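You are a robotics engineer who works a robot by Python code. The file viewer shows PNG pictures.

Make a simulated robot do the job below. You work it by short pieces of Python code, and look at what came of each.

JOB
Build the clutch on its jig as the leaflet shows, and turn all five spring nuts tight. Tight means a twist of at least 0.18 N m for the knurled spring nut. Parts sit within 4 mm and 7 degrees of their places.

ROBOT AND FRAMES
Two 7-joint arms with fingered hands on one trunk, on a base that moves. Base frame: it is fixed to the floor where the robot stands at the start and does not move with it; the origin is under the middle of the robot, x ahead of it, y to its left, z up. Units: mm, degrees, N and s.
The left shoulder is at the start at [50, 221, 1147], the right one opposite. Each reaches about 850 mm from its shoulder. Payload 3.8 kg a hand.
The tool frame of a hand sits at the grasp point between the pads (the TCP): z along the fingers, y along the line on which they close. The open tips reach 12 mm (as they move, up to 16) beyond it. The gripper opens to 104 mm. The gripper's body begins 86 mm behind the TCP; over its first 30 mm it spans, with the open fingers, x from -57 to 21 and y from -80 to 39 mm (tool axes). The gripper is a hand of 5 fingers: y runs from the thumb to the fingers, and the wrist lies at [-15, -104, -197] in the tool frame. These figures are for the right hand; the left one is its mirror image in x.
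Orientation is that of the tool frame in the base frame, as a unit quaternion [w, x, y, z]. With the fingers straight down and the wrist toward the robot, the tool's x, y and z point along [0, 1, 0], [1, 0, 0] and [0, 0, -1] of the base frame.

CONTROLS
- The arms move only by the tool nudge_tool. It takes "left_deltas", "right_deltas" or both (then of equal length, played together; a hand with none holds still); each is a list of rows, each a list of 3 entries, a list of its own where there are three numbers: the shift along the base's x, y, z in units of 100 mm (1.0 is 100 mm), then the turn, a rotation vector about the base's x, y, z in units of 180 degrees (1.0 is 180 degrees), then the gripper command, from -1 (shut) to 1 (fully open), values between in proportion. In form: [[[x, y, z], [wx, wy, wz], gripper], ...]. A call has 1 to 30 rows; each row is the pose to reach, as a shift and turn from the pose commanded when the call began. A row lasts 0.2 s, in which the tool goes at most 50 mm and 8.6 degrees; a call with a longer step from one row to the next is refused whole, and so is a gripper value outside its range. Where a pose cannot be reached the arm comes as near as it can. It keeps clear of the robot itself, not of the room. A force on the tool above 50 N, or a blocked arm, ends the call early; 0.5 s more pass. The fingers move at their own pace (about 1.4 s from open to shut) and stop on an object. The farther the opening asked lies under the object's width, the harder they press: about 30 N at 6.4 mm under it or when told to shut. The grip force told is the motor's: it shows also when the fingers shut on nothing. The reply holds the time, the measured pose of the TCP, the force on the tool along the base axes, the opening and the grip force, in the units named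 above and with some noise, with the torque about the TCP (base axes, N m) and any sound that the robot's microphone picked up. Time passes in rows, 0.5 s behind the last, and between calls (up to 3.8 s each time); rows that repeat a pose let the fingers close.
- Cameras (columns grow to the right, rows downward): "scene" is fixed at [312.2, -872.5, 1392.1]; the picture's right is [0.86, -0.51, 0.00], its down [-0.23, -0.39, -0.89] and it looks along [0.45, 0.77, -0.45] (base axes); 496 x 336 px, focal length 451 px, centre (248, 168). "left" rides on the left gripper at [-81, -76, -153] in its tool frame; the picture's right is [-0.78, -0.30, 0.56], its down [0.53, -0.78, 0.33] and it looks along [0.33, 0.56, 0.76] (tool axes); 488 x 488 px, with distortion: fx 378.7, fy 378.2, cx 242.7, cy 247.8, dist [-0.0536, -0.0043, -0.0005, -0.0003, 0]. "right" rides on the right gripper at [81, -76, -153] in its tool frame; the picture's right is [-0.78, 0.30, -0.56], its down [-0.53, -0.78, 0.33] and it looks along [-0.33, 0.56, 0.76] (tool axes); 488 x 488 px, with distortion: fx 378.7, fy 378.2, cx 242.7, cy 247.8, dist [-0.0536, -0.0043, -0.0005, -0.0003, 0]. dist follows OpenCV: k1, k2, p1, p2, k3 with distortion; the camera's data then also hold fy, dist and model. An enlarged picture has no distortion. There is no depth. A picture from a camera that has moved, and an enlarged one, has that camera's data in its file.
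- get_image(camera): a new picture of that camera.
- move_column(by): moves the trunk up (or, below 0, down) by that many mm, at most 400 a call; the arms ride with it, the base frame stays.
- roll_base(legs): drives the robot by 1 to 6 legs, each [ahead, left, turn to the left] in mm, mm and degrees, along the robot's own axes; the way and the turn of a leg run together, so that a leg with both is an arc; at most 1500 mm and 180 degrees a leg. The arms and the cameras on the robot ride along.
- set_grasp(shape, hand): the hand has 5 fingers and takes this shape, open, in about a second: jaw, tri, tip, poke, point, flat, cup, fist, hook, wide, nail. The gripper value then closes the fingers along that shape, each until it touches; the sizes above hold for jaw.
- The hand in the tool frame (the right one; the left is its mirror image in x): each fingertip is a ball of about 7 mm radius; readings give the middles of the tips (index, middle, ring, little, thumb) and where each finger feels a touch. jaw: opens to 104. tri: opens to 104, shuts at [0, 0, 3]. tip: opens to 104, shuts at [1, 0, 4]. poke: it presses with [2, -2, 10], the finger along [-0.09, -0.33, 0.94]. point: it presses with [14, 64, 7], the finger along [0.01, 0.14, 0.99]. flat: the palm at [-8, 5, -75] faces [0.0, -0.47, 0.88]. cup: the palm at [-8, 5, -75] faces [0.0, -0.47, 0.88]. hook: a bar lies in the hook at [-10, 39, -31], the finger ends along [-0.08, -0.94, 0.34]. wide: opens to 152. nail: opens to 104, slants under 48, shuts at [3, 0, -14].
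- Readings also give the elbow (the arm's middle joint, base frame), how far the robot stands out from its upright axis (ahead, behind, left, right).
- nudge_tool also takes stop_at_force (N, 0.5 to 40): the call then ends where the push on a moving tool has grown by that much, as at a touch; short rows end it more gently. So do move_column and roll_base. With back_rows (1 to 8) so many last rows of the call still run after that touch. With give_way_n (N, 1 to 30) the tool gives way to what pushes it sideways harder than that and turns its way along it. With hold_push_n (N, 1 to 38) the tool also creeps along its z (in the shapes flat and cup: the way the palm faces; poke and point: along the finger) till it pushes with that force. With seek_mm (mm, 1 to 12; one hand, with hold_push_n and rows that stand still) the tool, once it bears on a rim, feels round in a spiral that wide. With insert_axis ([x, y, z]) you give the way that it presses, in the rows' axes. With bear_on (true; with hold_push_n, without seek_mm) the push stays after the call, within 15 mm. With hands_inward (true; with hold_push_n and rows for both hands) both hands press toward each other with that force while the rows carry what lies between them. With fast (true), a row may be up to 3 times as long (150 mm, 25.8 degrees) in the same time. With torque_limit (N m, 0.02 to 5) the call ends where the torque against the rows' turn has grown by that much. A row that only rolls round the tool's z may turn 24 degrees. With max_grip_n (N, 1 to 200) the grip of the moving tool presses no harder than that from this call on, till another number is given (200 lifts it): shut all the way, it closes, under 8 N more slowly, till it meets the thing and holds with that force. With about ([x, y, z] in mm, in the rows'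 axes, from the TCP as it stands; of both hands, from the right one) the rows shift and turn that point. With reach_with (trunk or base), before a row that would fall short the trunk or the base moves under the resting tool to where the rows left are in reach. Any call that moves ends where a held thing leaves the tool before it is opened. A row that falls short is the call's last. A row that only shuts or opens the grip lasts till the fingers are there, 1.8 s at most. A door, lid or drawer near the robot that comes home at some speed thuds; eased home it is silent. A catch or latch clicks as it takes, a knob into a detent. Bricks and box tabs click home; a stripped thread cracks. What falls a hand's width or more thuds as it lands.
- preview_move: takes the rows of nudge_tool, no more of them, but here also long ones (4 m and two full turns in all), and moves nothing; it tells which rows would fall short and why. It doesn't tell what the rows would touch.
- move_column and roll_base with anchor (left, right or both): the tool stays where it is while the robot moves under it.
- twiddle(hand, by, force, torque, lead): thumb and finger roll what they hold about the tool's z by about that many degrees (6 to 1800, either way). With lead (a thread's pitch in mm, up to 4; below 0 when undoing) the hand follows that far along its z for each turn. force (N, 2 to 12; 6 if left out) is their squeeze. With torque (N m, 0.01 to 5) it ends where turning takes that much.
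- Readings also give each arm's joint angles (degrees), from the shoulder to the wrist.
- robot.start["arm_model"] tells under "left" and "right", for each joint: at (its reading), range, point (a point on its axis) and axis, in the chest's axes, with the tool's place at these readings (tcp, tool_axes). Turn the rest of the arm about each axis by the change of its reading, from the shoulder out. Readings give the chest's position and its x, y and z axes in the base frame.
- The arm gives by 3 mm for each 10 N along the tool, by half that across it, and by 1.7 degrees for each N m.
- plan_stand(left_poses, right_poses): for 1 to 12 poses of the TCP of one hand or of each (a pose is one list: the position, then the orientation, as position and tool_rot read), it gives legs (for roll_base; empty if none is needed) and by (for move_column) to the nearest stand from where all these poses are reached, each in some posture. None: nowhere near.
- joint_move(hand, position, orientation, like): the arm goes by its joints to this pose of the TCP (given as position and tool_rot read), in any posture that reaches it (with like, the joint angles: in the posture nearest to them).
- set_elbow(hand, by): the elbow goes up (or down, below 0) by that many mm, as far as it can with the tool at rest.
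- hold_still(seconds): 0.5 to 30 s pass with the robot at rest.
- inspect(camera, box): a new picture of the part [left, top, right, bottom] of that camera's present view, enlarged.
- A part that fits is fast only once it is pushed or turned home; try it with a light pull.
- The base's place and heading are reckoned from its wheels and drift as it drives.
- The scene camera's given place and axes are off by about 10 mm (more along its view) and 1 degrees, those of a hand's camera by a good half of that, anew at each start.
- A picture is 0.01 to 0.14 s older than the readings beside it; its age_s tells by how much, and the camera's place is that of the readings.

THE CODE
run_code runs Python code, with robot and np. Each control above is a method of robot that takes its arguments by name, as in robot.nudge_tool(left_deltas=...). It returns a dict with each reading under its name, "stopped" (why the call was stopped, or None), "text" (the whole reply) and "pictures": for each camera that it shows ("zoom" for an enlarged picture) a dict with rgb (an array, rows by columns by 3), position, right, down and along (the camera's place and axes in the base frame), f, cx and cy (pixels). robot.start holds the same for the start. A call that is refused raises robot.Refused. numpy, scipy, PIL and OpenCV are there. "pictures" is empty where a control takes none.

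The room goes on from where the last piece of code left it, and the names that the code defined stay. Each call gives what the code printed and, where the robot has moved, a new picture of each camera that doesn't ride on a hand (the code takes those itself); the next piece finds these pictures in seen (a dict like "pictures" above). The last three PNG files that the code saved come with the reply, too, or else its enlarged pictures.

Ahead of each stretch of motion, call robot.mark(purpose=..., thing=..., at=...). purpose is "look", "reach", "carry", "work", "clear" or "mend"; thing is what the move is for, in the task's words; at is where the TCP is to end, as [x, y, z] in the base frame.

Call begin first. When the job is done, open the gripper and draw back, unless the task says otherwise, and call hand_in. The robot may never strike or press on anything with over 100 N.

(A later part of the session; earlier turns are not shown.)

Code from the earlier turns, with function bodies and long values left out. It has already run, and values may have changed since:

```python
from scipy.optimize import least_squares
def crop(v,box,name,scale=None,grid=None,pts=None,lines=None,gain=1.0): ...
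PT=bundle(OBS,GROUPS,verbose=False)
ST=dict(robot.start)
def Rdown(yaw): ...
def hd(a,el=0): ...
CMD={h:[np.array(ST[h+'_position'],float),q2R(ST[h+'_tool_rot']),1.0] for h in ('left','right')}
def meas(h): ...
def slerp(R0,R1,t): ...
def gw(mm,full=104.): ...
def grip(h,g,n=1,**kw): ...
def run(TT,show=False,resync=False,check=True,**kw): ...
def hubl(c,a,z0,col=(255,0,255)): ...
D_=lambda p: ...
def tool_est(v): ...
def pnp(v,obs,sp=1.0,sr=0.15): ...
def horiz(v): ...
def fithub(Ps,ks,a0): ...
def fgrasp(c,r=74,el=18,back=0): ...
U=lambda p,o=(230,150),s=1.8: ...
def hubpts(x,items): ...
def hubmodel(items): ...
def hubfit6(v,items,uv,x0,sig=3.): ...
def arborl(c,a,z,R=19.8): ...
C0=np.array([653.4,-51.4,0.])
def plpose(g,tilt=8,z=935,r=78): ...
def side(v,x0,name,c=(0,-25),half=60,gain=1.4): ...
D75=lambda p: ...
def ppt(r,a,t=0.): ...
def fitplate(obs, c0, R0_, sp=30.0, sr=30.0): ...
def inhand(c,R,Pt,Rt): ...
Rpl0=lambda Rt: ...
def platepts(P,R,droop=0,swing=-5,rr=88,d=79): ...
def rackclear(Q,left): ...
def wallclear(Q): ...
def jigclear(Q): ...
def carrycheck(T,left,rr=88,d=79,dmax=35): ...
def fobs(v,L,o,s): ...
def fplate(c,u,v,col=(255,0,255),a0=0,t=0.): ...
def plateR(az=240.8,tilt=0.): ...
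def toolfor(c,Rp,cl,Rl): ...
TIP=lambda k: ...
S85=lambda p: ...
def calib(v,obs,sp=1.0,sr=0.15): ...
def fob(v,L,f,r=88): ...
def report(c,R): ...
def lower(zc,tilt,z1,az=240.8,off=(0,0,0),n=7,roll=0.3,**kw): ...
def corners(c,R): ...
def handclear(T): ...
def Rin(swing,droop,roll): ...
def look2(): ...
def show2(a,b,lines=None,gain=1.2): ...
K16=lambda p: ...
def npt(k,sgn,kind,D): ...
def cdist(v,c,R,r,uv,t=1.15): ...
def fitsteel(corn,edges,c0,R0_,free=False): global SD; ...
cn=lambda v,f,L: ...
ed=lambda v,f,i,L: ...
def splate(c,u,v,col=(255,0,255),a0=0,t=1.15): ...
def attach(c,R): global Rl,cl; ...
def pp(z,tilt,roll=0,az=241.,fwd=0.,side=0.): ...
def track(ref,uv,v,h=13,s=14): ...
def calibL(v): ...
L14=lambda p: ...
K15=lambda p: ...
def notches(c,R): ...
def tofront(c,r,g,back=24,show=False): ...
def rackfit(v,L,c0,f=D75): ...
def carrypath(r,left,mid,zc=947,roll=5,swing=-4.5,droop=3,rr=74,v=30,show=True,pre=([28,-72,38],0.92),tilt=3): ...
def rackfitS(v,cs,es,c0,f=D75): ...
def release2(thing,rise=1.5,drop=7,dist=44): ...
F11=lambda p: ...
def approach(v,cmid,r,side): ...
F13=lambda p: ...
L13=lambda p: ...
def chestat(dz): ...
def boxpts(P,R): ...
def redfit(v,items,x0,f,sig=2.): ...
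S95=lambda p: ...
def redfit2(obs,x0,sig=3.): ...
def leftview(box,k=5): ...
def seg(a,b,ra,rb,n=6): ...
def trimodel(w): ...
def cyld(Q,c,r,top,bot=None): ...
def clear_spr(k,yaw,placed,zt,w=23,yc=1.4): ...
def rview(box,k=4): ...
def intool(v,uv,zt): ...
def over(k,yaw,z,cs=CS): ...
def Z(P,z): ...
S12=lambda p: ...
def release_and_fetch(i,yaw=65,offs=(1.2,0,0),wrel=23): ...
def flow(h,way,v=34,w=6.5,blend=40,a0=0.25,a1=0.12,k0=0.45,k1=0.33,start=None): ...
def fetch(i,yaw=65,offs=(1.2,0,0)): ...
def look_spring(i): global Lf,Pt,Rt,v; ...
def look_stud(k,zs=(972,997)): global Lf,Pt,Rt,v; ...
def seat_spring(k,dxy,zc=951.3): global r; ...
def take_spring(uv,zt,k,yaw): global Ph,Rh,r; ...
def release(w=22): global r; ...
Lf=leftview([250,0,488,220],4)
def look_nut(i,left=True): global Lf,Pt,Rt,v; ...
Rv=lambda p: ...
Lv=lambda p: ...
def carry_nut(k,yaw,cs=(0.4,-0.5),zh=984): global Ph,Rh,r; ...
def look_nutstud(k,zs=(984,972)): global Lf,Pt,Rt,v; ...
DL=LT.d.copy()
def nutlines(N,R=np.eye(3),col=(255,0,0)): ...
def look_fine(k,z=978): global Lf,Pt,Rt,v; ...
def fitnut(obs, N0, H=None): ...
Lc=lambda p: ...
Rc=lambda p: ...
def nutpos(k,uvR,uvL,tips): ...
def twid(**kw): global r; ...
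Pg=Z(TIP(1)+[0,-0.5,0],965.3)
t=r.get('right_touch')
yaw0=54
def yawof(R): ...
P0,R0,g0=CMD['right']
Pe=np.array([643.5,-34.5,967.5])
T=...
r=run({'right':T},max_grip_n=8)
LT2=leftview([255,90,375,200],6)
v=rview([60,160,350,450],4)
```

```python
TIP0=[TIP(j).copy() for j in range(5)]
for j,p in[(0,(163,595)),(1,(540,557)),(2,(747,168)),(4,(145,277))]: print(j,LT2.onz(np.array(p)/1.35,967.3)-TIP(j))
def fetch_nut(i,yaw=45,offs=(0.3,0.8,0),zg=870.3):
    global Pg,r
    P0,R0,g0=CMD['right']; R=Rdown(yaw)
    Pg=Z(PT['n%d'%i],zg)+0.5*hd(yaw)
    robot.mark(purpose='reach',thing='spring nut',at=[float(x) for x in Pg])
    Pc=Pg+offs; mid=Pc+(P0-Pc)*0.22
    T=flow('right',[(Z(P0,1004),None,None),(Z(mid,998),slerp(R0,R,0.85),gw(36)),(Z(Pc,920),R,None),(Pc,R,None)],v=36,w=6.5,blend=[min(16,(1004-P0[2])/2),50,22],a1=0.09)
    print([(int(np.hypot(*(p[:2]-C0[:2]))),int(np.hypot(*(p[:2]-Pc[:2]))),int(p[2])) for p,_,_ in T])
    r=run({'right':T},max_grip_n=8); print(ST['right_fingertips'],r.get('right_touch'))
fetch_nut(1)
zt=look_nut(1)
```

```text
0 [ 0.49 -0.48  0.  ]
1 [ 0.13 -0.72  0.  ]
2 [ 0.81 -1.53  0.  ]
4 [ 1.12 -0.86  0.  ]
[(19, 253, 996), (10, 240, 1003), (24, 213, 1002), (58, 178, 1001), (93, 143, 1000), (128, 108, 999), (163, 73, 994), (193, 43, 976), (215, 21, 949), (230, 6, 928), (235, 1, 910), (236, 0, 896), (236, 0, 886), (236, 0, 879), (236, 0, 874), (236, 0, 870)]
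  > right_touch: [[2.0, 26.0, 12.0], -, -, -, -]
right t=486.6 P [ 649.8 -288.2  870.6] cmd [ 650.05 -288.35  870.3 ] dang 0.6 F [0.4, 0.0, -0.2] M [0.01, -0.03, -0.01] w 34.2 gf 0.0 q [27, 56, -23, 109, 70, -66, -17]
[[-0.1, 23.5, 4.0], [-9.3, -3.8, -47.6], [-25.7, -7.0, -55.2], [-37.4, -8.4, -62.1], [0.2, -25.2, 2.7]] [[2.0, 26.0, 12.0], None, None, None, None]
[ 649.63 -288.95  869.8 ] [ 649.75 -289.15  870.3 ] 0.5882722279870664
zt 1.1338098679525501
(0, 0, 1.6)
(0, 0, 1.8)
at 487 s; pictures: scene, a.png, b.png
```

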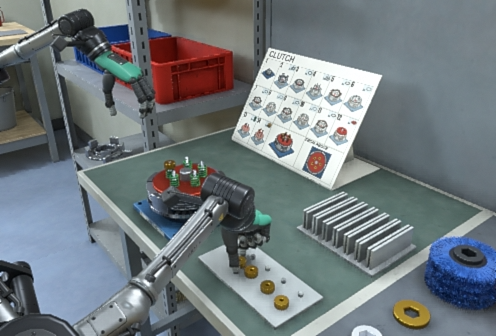

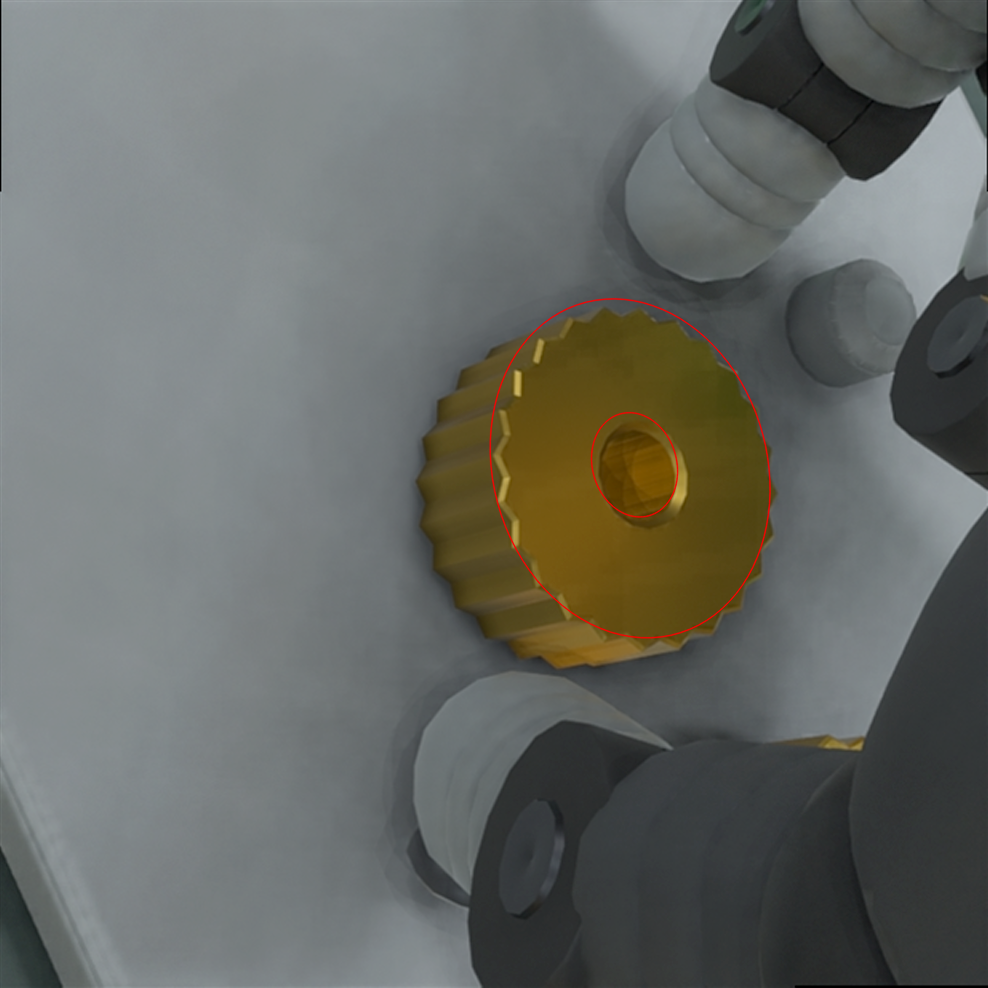

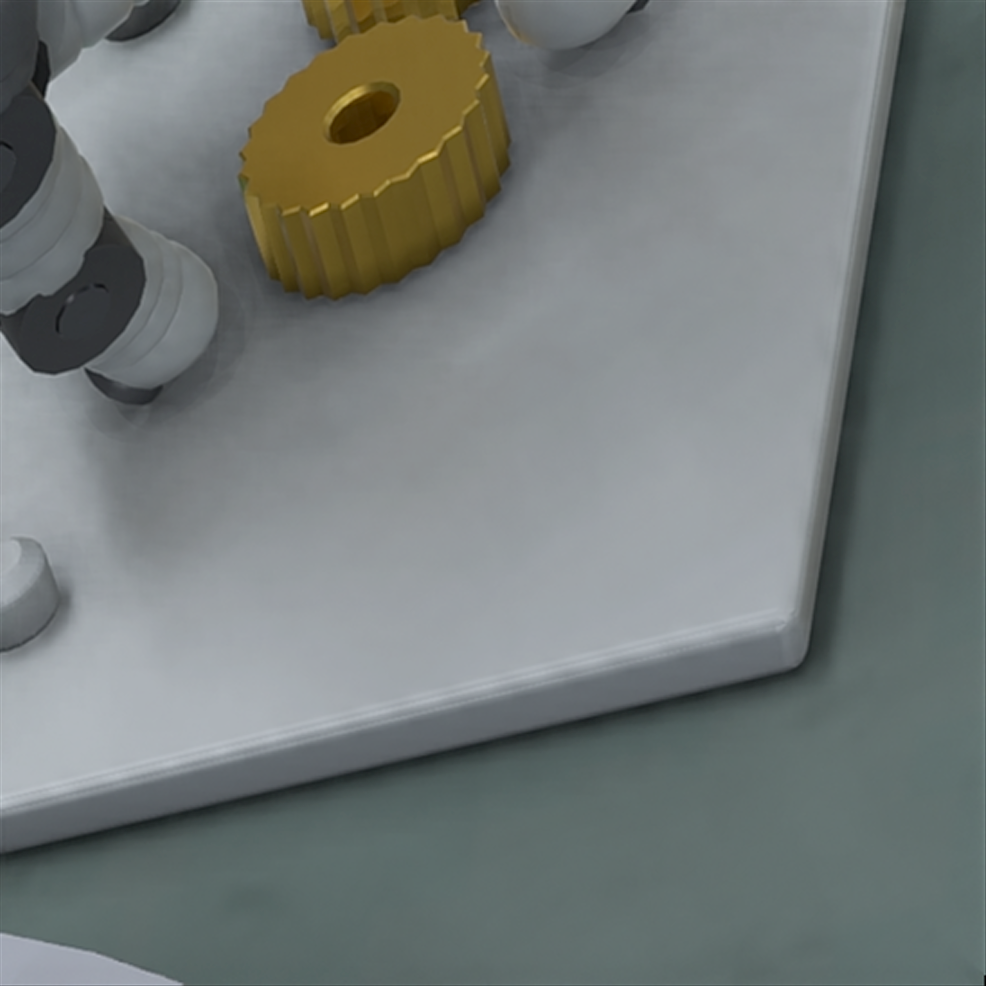

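```python
def take_nut(uv,zt,k,yaw):
    global r
    d=intool(v,np.array(uv)/1.6,zt)-intool(v,np.array((651,460))/1.6,0.4); d[2]=0
    P0,R0,g0=CMD['right']; P1=P0+R0@d+np.array([0,0,np.clip(0.6-zt,-2,0.5)]); print('shift',P1-P0)
    T=[(P0+(P1-P0)*0.7,R0,gw(33)),(P1,R0,gw(29))]+[(P1,R0,-1)]*2
    r=run({'right':T},max_grip_n=8); t=r.get('right_touch'); print(ST['right_fingertips'],t)
    assert 20<ST['right_width']<27 and ST['right_grasp_force']>5 and t[0] and t[4]
    carry_nut(k,yaw,cs=(0.0,0.0),zh=985)
take_nut((643,473),zt,4,79)
```

```text
shift [-0.55 -0.7  -0.53]
  > right_mean force: [-0.17, 0.1, 0.4]
  > right_touch: [[0.9, 13.1, 3.0], -, -, -, [0.5, -12.4, 2.7]]
right t=488.1 P [ 649.2 -288.5  870.6] cmd [ 649.5  -289.05  869.77] dang 0.6 F [0.2, -0.2, 0.5] M [0.01, -0.03, 0.01] w 25.6 gf 8.2 q [27, 56, -23, 109, 70, -66, -17]
[[0.2, 18.3, 2.3], [-9.2, -4.0, -57.0], [-24.5, -5.9, -63.1], [-36.4, -7.5, -69.4], [-0.4, -18.3, 2.5]] [[0.9, 13.1, 3.0], None, None, None, [0.5, -12.4, 2.7]]
[(237, 875), (237, 883), (237, 896), (233, 915), (217, 939), (199, 961), (179, 981), (155, 995), (127, 1000), (100, 1000), (74, 1000), (52, 1000), (42, 1000), (38, 995), (38, 989), (38, 985)]
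  > right_touch: [[0.3, 12.7, 3.3], -, -, -, [-0.6, -12.3, 2.2]]
right t=491.9 P [691.4 -60.1 984.2] cmd [690.71 -58.65 985.  ] dang 0.2 F [0.1, -0.2, -1.0] M [0.01, -0.02, 0.02] w 24.5 gf 8.2 q [65, 20, -42, 86, 74, -86, -31]
[[0.5, 17.3, 3.5], [-9.8, -1.6, -59.6], [-25.4, -4.0, -66.2], [-36.2, -7.0, -69.8], [-0.4, -18.3, 2.5]] [[0.3, 12.7, 3.3], None, None, None, [-0.6, -12.3, 2.2]]
[691.76 -59.87 983.15] [690.71 -58.65 985.  ] 0.24239055056423972
(0, 0, 1.0)
(0, 0, 2)
at 492 s; pictures: scene, a.png, b.png
```

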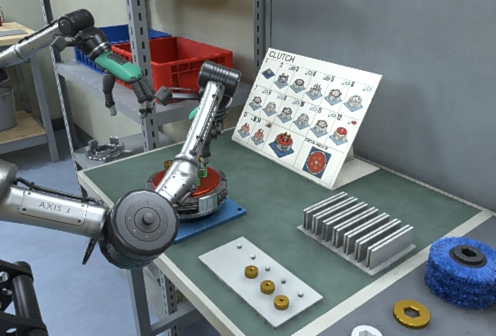

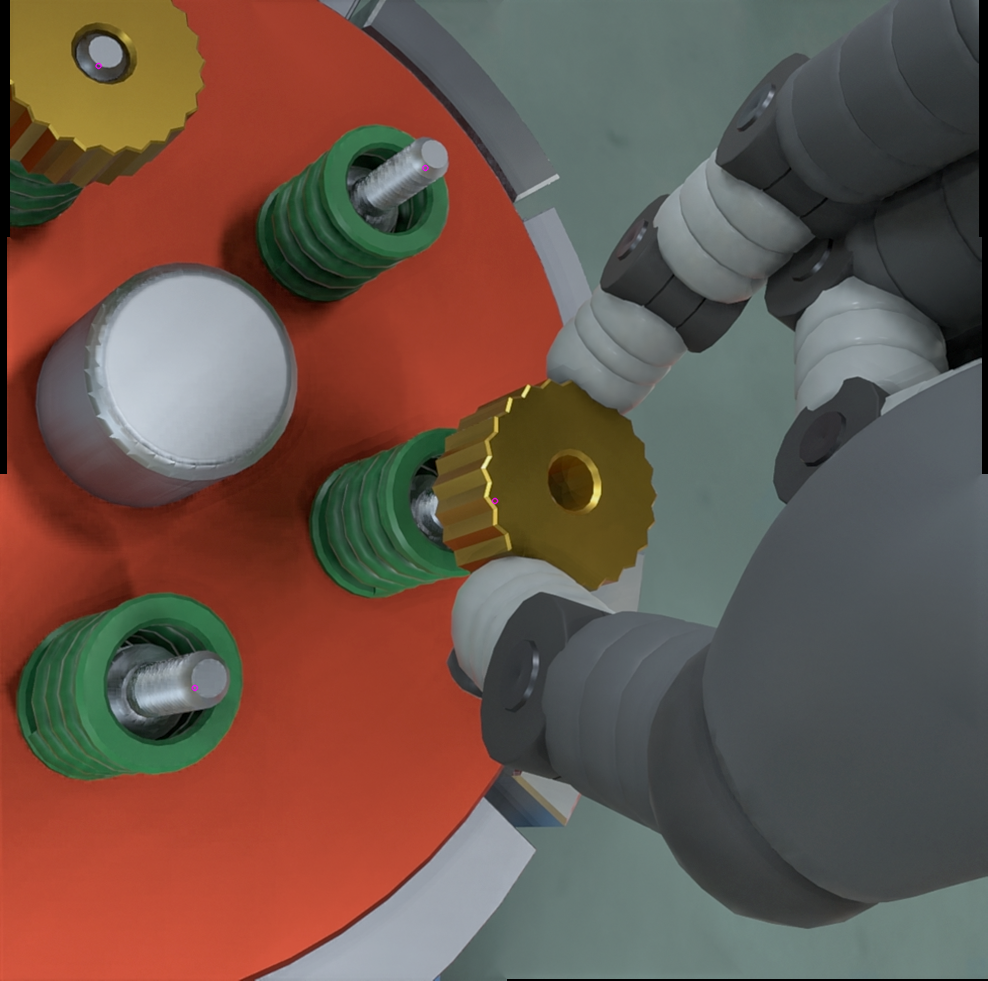

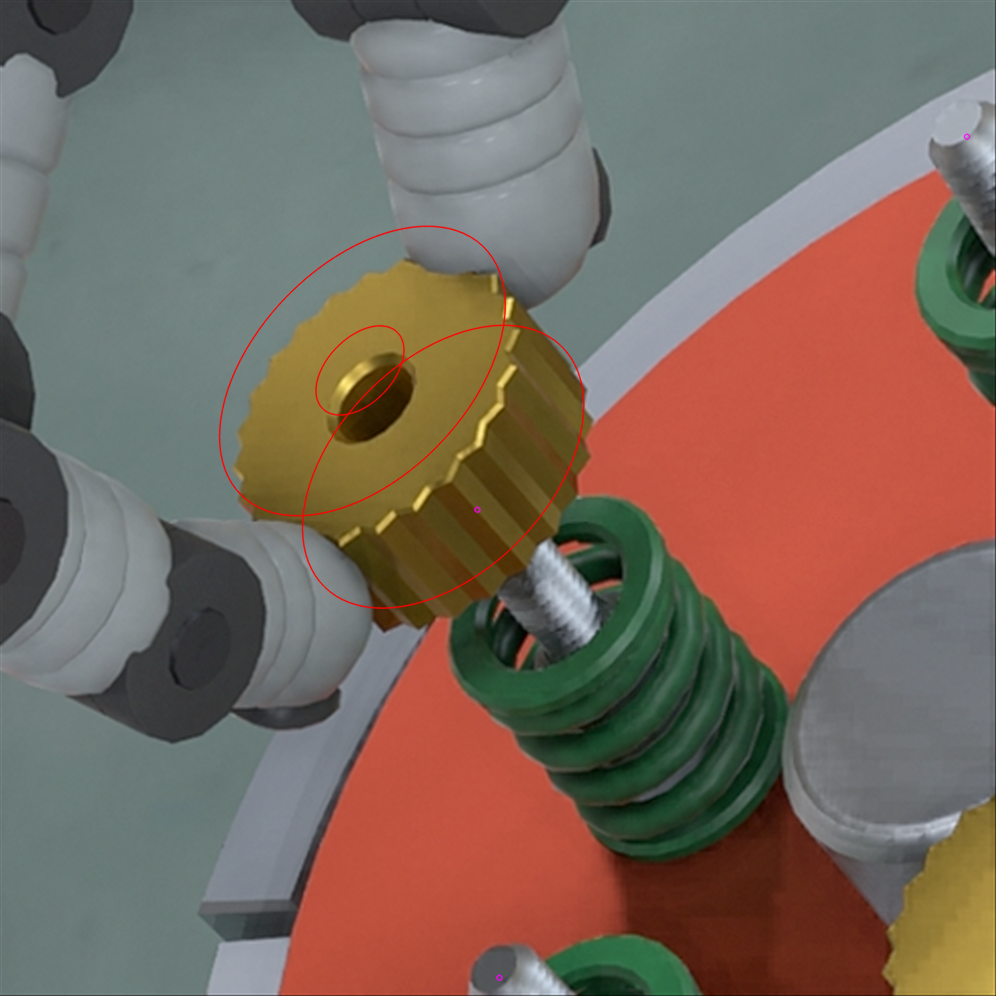

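```python
def calibL(vv,tips,scale=2):
    # small correction on top of DL
    d0=DL.copy()
    def f(d):
        vv.d=d0+d
        return np.concatenate([(vv.proj(TIP(j))-np.array(p)/scale)*np.linalg.norm(TIP(j)-vv.pos0)/vv.f/0.15 for j,p in tips]+[d[:2]/1.0,[d[2]/0.2],d[3:]/0.02])
    s=least_squares(f,np.zeros(6)); f(s.x); print('left',s.x.round(2),s.fun[:2*len(tips)].round(1)*0.15)
calibL(Lf,[(3,(958,122)),(0,(494,968))])
N=nutpos(4,(575,482),(371,398),[(1,(106,51)),(0,(434,156)),(3,(210,678))])
print(crop(v,[400,350,700,620],'a.png',scale=3.3,gain=1.5,lines=nutlines(N),pts=[TIP(4)]))
print(crop(Lf,[80,100,340,360],'b.png',scale=3.8,gain=1.4,lines=nutlines(N),pts=[TIP(4)]))
```

```text
left [-0.8   0.87 -0.14  0.01  0.   -0.  ] [ 0.12  0.26 -0.09 -0.22]
cam [-0.45 -0.8  -2.45  0.05 -0.01 -0.24] [0.18 0.17 0.29]
nut off [ 2.2  -0.65] top 979.41 [0.04 0.04] tool [691.57 -60.92 980.77] in tool [-0.98  1.85  1.37]
(400, 350, 3.3)
(80, 100, 3.8)
at 492 s; pictures: a.png, b.png
```

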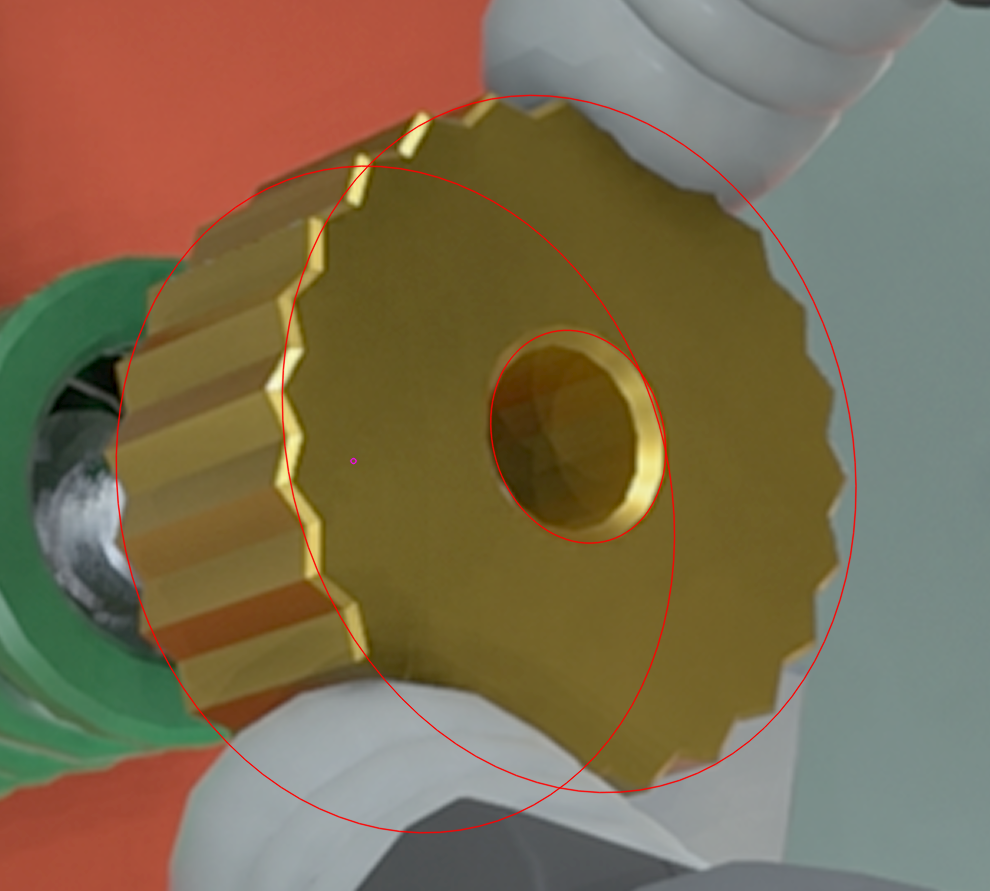

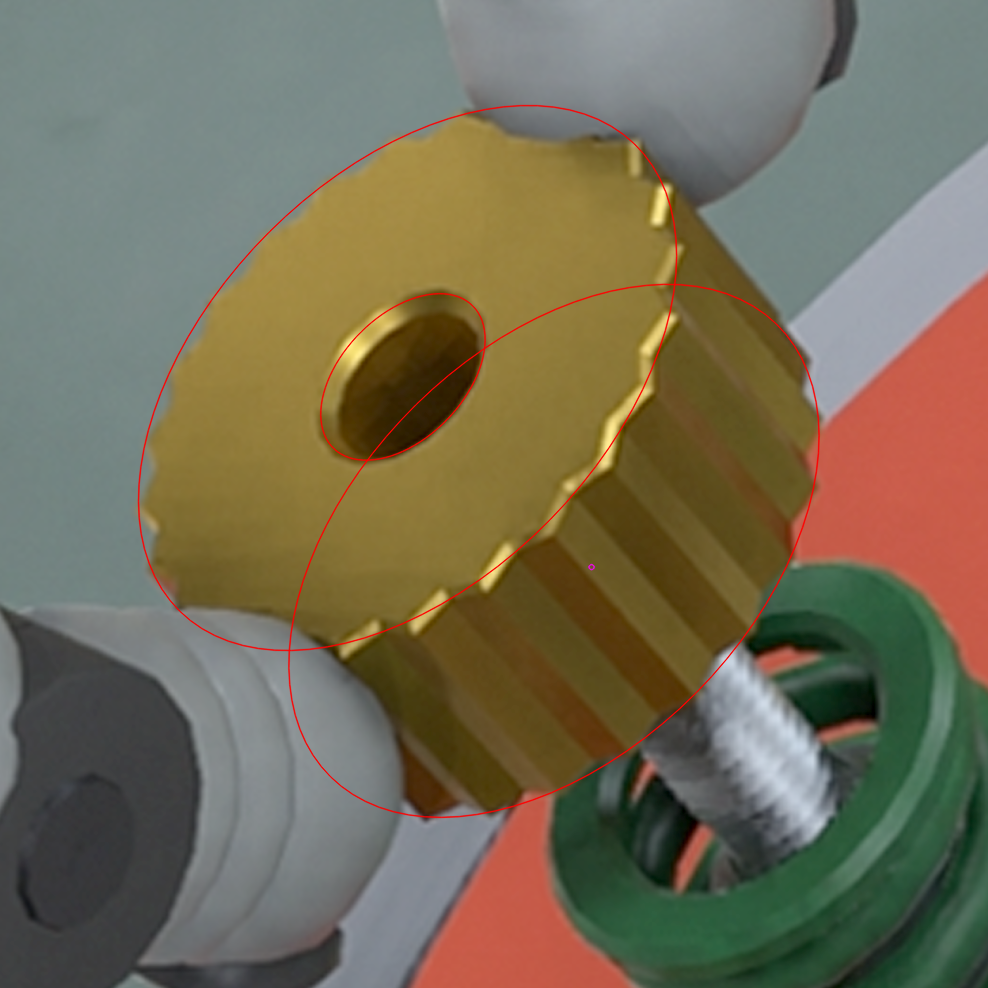

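```python
def set_nut(k,dxy,drop):
    global r
    P0,R0,g0=CMD['right']; P1=P0+np.array([dxy[0],dxy[1],0])
    n=int(np.ceil((drop+3.0)/1.1))
    T=[(P0+(P1-P0)*0.7,R0,g0),(P1,R0,g0)]+[(Z(P1,P0[2]-1.1*(j+1)),R0,g0) for j in range(n)]
    r=run({'right':T},stop_at_force=3); print(ST['right_fingertips'],r.get('right_touch'))
    look_fine(k,971.6)
set_nut(4,(-2.5,0.7),7.8)
```

```text
> right_touch: [[0.7, 12.9, 3.4], -, -, -, [-0.2, -12.6, 3.5]]
  > stopped in row 11 (right hand): the force on the tool changed by as much as was asked; the commanded pose now lies on the row's line, as far along as the tool got
STOPPED: stopped in row 11 (right hand): the force on the tool changed by as much as was asked; the commanded pose now lies on the row's line, as far along as the tool got
right t=494.6 P [689.  -59.4 977.2] cmd [689.  -59.4 977.2] dang 0.0 F [1.7, -0.1, -2.1] M [-0.01, 0.01, 0.02] w 22.2 gf 8.1 q [64, 21, -43, 87, 73, -86, -31]
[[1.3, 17.5, 4.3], [-9.8, -1.6, -59.6], [-25.4, -4.0, -66.2], [-36.2, -7.0, -69.8], [0.3, -18.2, 2.8]] [[0.7, 12.9, 3.4], None, None, None, [-0.2, -12.6, 3.5]]
[689.33 -59.37 975.81] 0.21274264112445598
(0, 0, 1.0)
(0, 0, 2)
at 495 s; pictures: scene, a.png, b.png
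```

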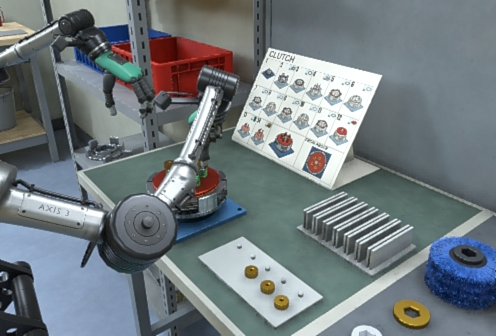

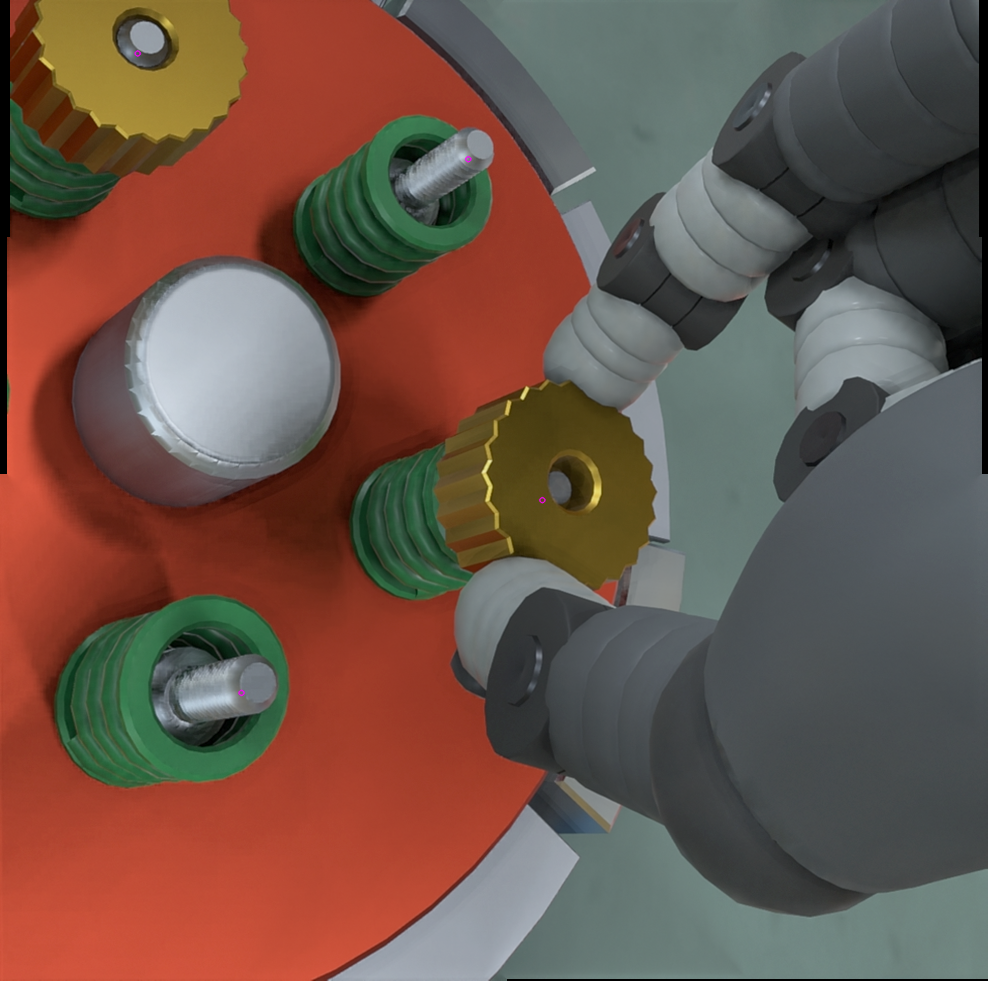

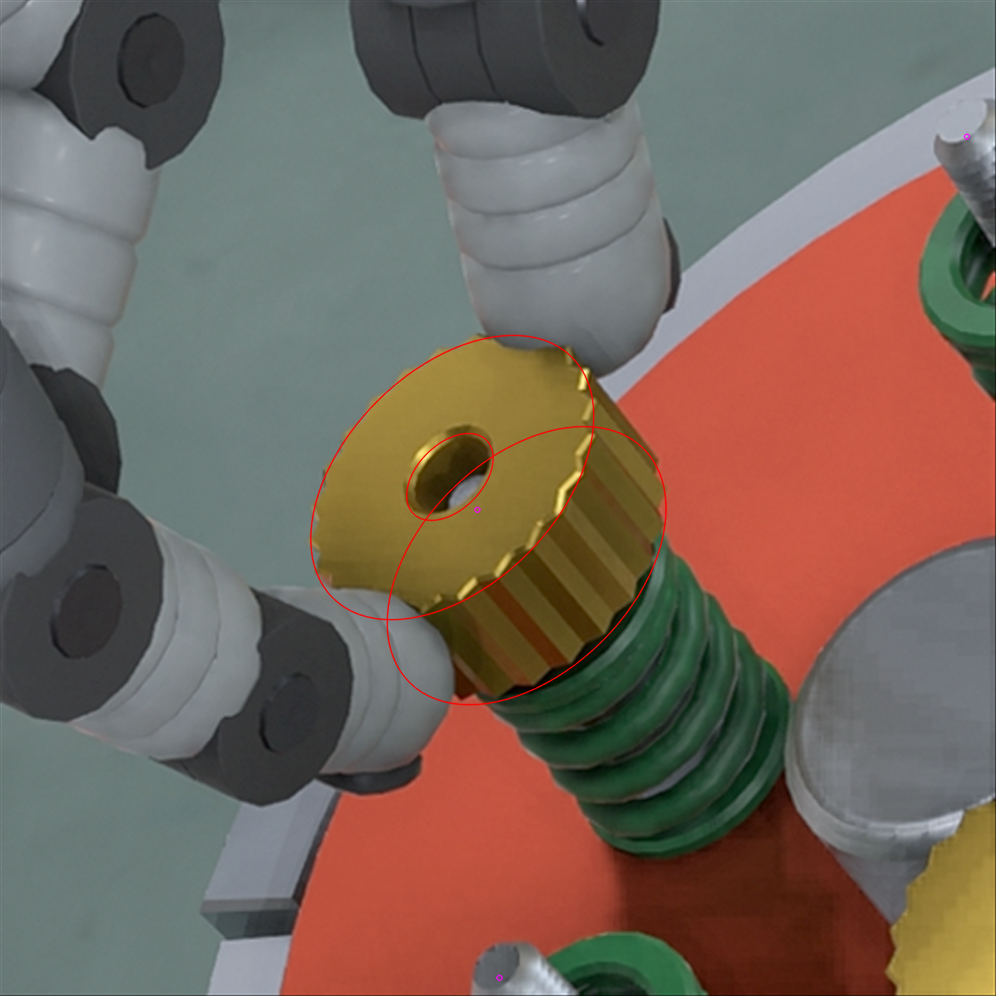

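```python
robot.mark(purpose='work',thing='spring nut',at=[float(TIP(4)[0]),float(TIP(4)[1]),968.])
twid(by=1300,force=8,torque=0.1,lead=2.2)
look_fine(4,967.0)
```

```text
> fingers rolled: 1092.0
  > strokes: 24
right t=542.2 P [688.7 -58.8 970.2] cmd [688.7 -58.8 970.2] dang 0.0 F [-0.5, 0.9, -1.3] M [-0.02, -0.03, 0.02] w 31.4 gf 0.1 q [63, 21, -43, 87, 73, -85, -31]
the twist at the wrist rose to the torque asked for [[-0.6, 23.0, 4.3], [-9.4, -1.9, -51.8], [-25.8, -5.1, -59.7], [-37.0, -6.9, -65.2], [1.1, -22.5, 1.2]]
[687.51 -58.61 969.55] 0.3520369752460971
(0, 0, 1.0)
(0, 0, 2)
at 542 s; pictures: scene, a.png, b.png
```

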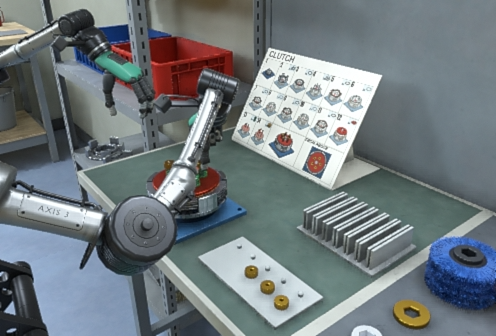

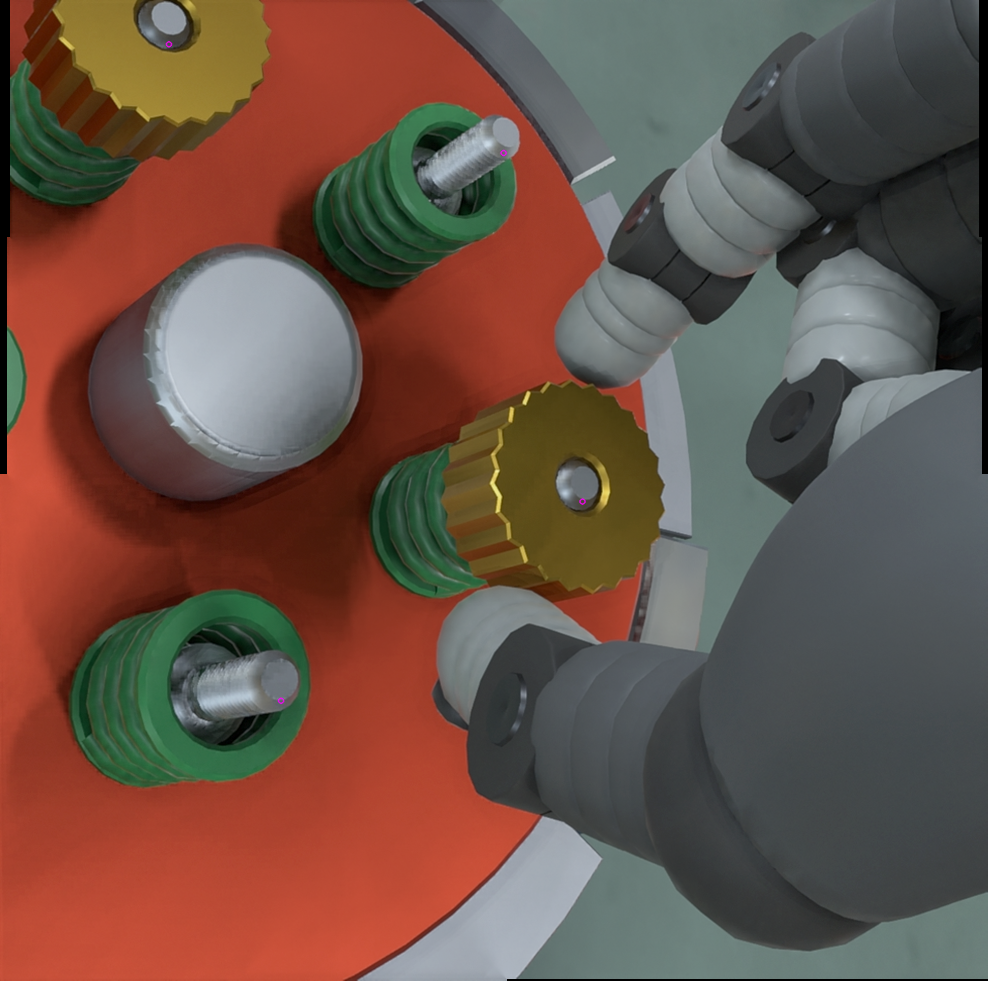

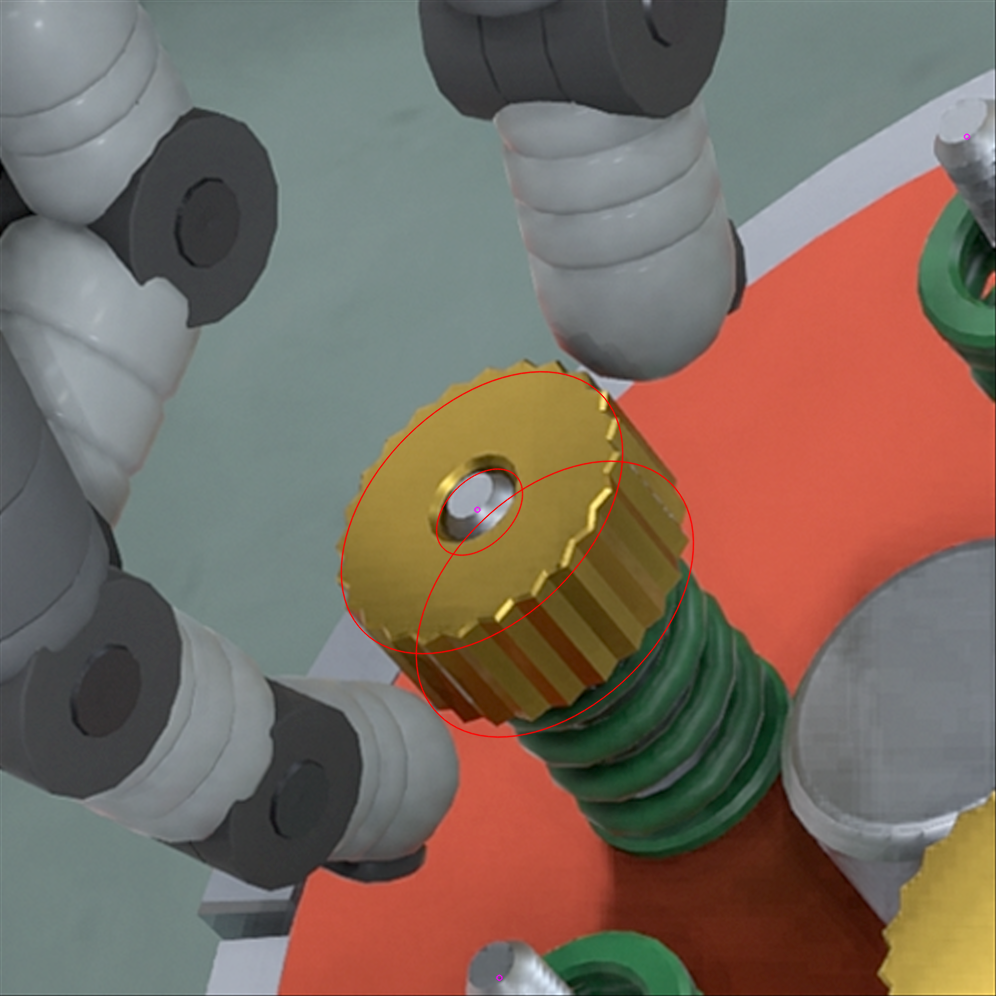

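```python
vz0=rview([215,282,297,364],6); print(crop(vz0,[0,0,vz0.img.shape[1],vz0.img.shape[0]],'c.png',scale=2,gain=1.3))
twid(by=90,force=12,lead=1.25)
vz1=rview([215,282,297,364],6); print(crop(vz1,[0,0,vz1.img.shape[1],vz1.img.shape[0]],'a.png',scale=2,gain=1.3))
print(r['text'][-400:])
```

```text
(0, 0, 2)
  > left_mean force: [-0.08, 0.0, -0.02]
  > right_mean force: [0.33, 0.31, -0.11]
  > fingers rolled: 66.0
  > strokes: 2
right t=549.6 P [688.7 -58.6 969.8] cmd [688.7 -58.6 969.8] dang 0.0 F [-0.2, -0.2, 0.0] M [0.01, -0.03, 0.0] w 30.5 gf 0.1 q [63, 21, -43, 87, 73, -85, -31]
it turns too hard, or the strokes slip, at about 0.20 N m [[-0.5, 22.5, 3.5], [-8.5, -3.6, -50.3], [-25.8, -5.1, -59.7], [-37.0, -6.9, -65.2], [0.5, -23.8, 3.2]]
(0, 0, 2)
-31.1]
right_elbow: [448.3, -354.1, 1038.0]
trunk travel left (down, up): [-250.0, 206.0]
robot x, y, heading: [158.4, -51.8, 0.4]
stands out: [595.0, 352.0, 560.0, 383.0]
chest position: [162.2, -50.9, 1178.8]
chest axes: [[0.9936, 0.0029, -0.1127], [-0.0029, 1.0, -0.0001], [0.1127, 0.0004, 0.9936]]
fingers rolled: 66.0
strokes: 2
stopped: it turns too hard, or the strokes slip, at about 0.20 N m
at 550 s; pictures: scene, c.png, a.png
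```

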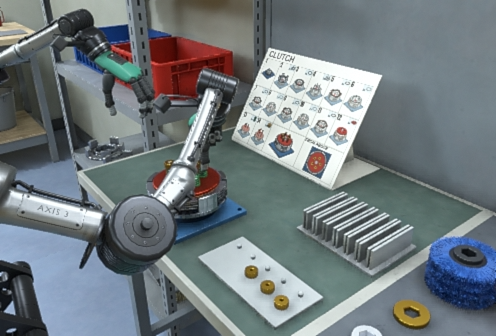

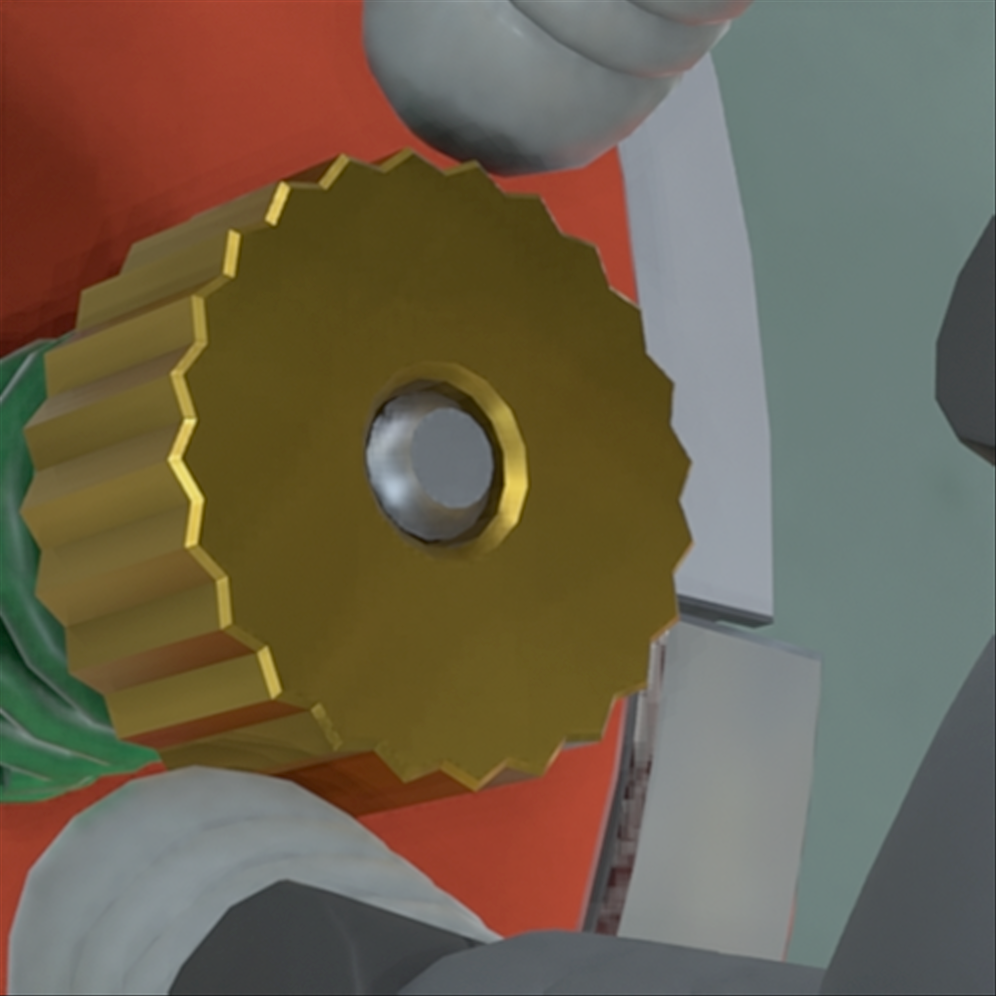

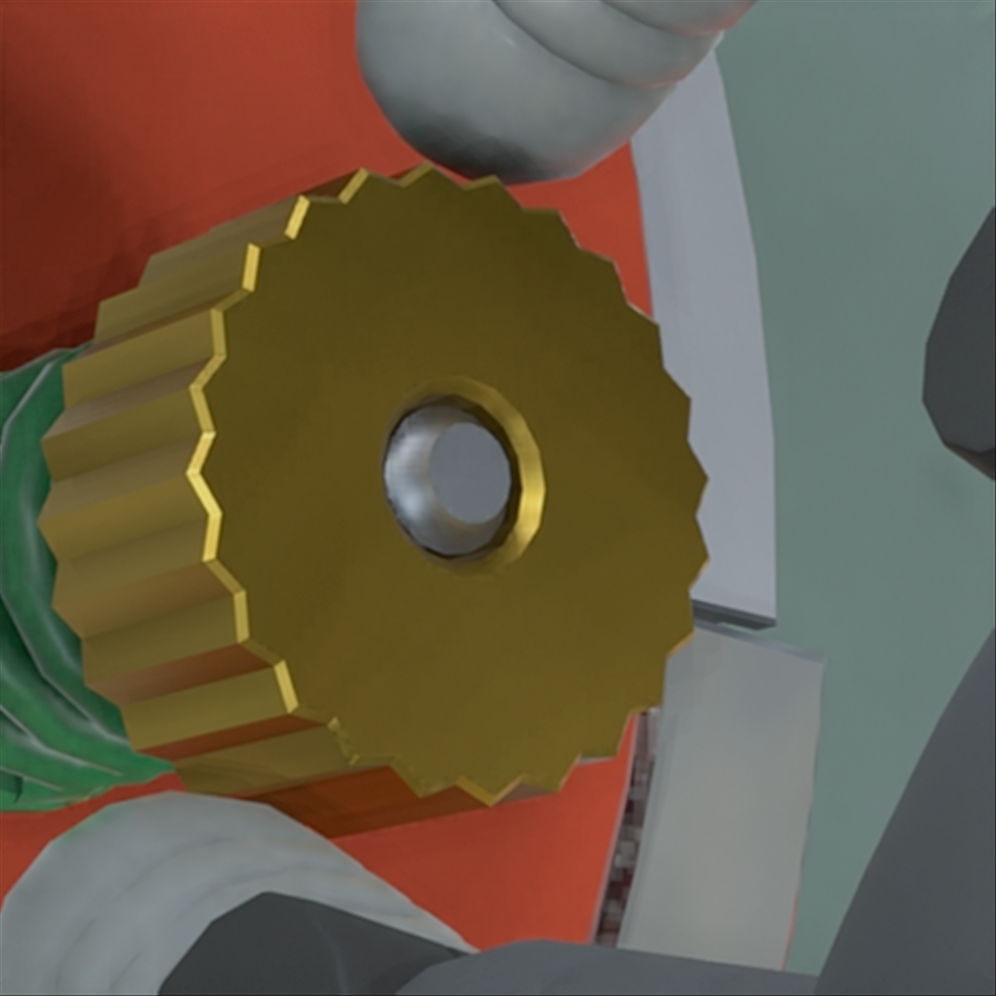

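```python
robot.mark(purpose='clear',thing='spring nut',at=[float(CMD['right'][0][0]),float(CMD['right'][0][1]),1000.])
fetch_nut(2)
zt=look_nut(2,left=False)
```

```text
[(36, 268, 980), (36, 266, 997), (45, 242, 1003), (72, 208, 1002), (104, 173, 1001), (137, 138, 1000), (171, 103, 999), (204, 70, 991), (232, 41, 972), (253, 20, 946), (267, 6, 926), (272, 0, 908), (273, 0, 895), (273, 0, 886), (273, 0, 879), (273, 0, 873), (273, 0, 870)]
right t=553.4 P [ 653.4 -326.2  870.3] cmd [ 654.75 -324.85  870.3 ] dang 0.4 F [-0.1, 0.0, 0.3] M [0.03, -0.02, 0.0] w 35.6 gf 0.1 q [24, 57, -18, 105, 75, -66, -25]
[[-0.6, 25.2, 3.3], [-8.8, -3.9, -47.1], [-24.9, -7.4, -55.5], [-38.1, -7.8, -61.5], [0.1, -24.5, 3.2]] None
[ 654.68 -326.4   868.76] [ 654.45 -325.65  870.3 ] 0.2688145557138573
zt 0.6859362997432754
(0, 0, 1.6)
at 553 s; pictures: scene, a.png
```

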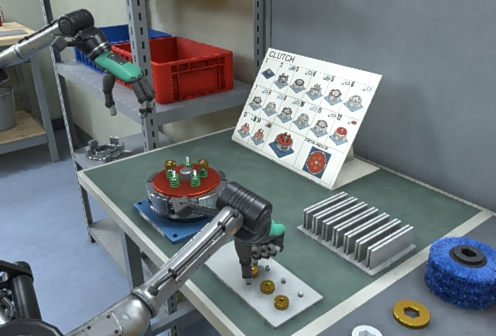

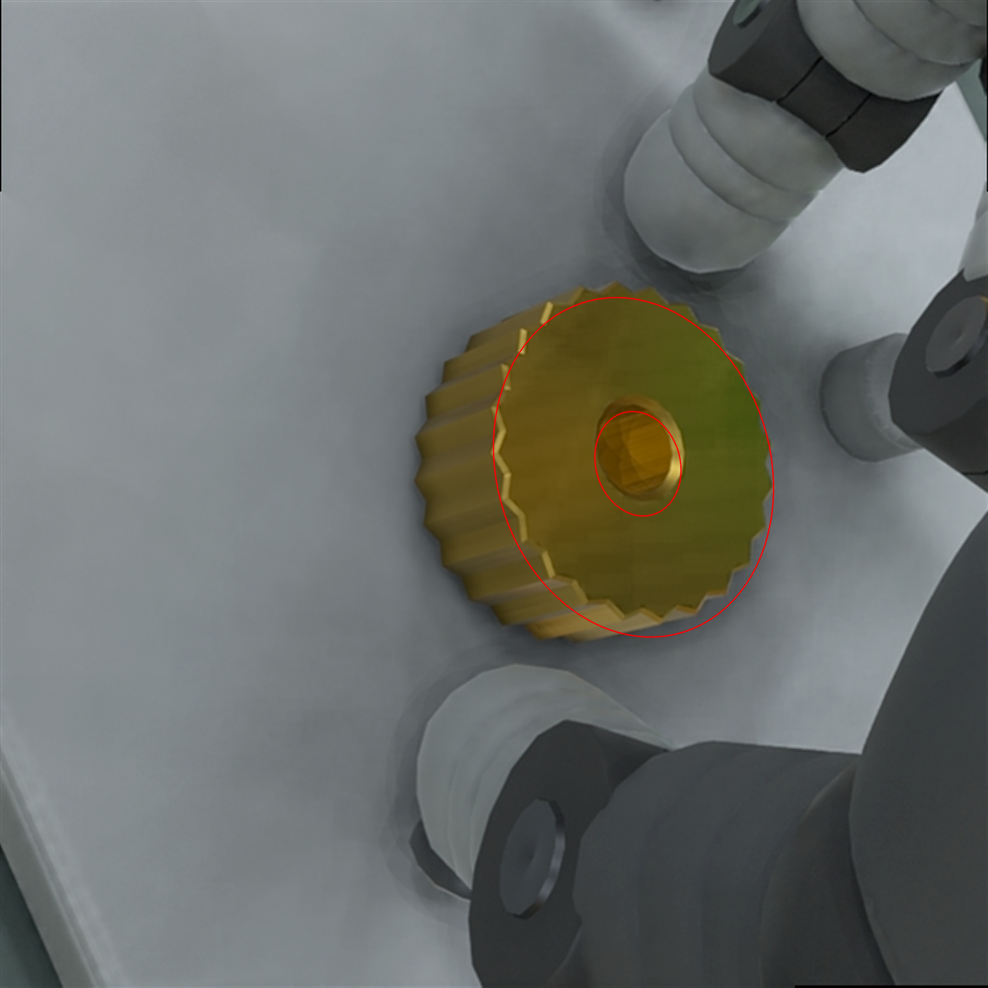

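```python
def take_nut(uv,zt,k,yaw):
    global r
    d=intool(v,np.array(uv)/1.6,zt)-intool(v,np.array((651,460))/1.6,0.4); d[2]=0
    P0,R0,g0=CMD['right']; P1=P0+R0@d+np.array([0,0,np.clip(0.3-zt,-2,0.5)]); print('shift',P1-P0)
    T=[(P0+(P1-P0)*0.7,R0,gw(33)),(P1,R0,gw(29))]+[(P1,R0,-1)]*2
    r=run({'right':T},max_grip_n=8); t=r.get('right_touch'); print(ST['right_fingertips'],t)
    assert 20<ST['right_width']<28 and ST['right_grasp_force']>5 and t[0] and t[4]
    carry_nut(k,yaw,cs=(-0.6,1.0),zh=987)
take_nut((640,450),zt,2,27)
```

```text
shift [-0.44  0.96 -0.39]
  > right_mean force: [-0.13, 0.08, 0.6]
  > right_touch: [[-0.3, 13.3, 3.6], -, -, -, [0.7, -13.5, 2.0]]
right t=555.3 P [ 654.8 -325.   869.7] cmd [ 654.32 -323.89  869.91] dang 0.3 F [-1.3, -0.1, 1.0] M [0.01, 0.01, -0.03] w 24.1 gf 8.0 q [24, 57, -18, 105, 75, -66, -24]
[[-0.1, 17.4, 3.4], [-8.7, -2.7, -58.7], [-25.2, -4.6, -65.7], [-37.3, -6.5, -69.2], [-0.3, -18.4, 1.5]] [[-0.3, 13.3, 3.6], None, None, None, [0.7, -13.5, 2.0]]
[(272, 875), (272, 883), (272, 895), (268, 914), (252, 936), (233, 957), (214, 977), (190, 992), (163, 999), (135, 1000), (108, 1000), (82, 1000), (60, 1000), (47, 1000), (41, 996), (39, 991), (39, 987)]
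  > right_touch: [[0.0, 12.4, 4.2], -, -, -, [0.2, -13.1, 2.4]]
right t=559.3 P [618.1 -68.3 986.1] cmd [617.79 -67.38 987.  ] dang 0.4 F [0.3, -0.8, -1.0] M [0.01, 0.0, -0.03] w 24.2 gf 8.1 q [55, 27, -46, 121, 40, -95, 36]
[[0.4, 16.8, 5.1], [-8.4, -2.1, -59.3], [-25.1, -4.5, -66.3], [-37.3, -6.5, -69.2], [-0.3, -18.4, 1.5]] [[0.0, 12.4, 4.2], None, None, None, [0.2, -13.1, 2.4]]
[618.14 -67.11 986.07] [617.79 -67.38 987.  ] 0.3118004330862199
(0, 0, 1.0)
(0, 0, 2)
at 559 s; pictures: scene, a.png, b.png
```

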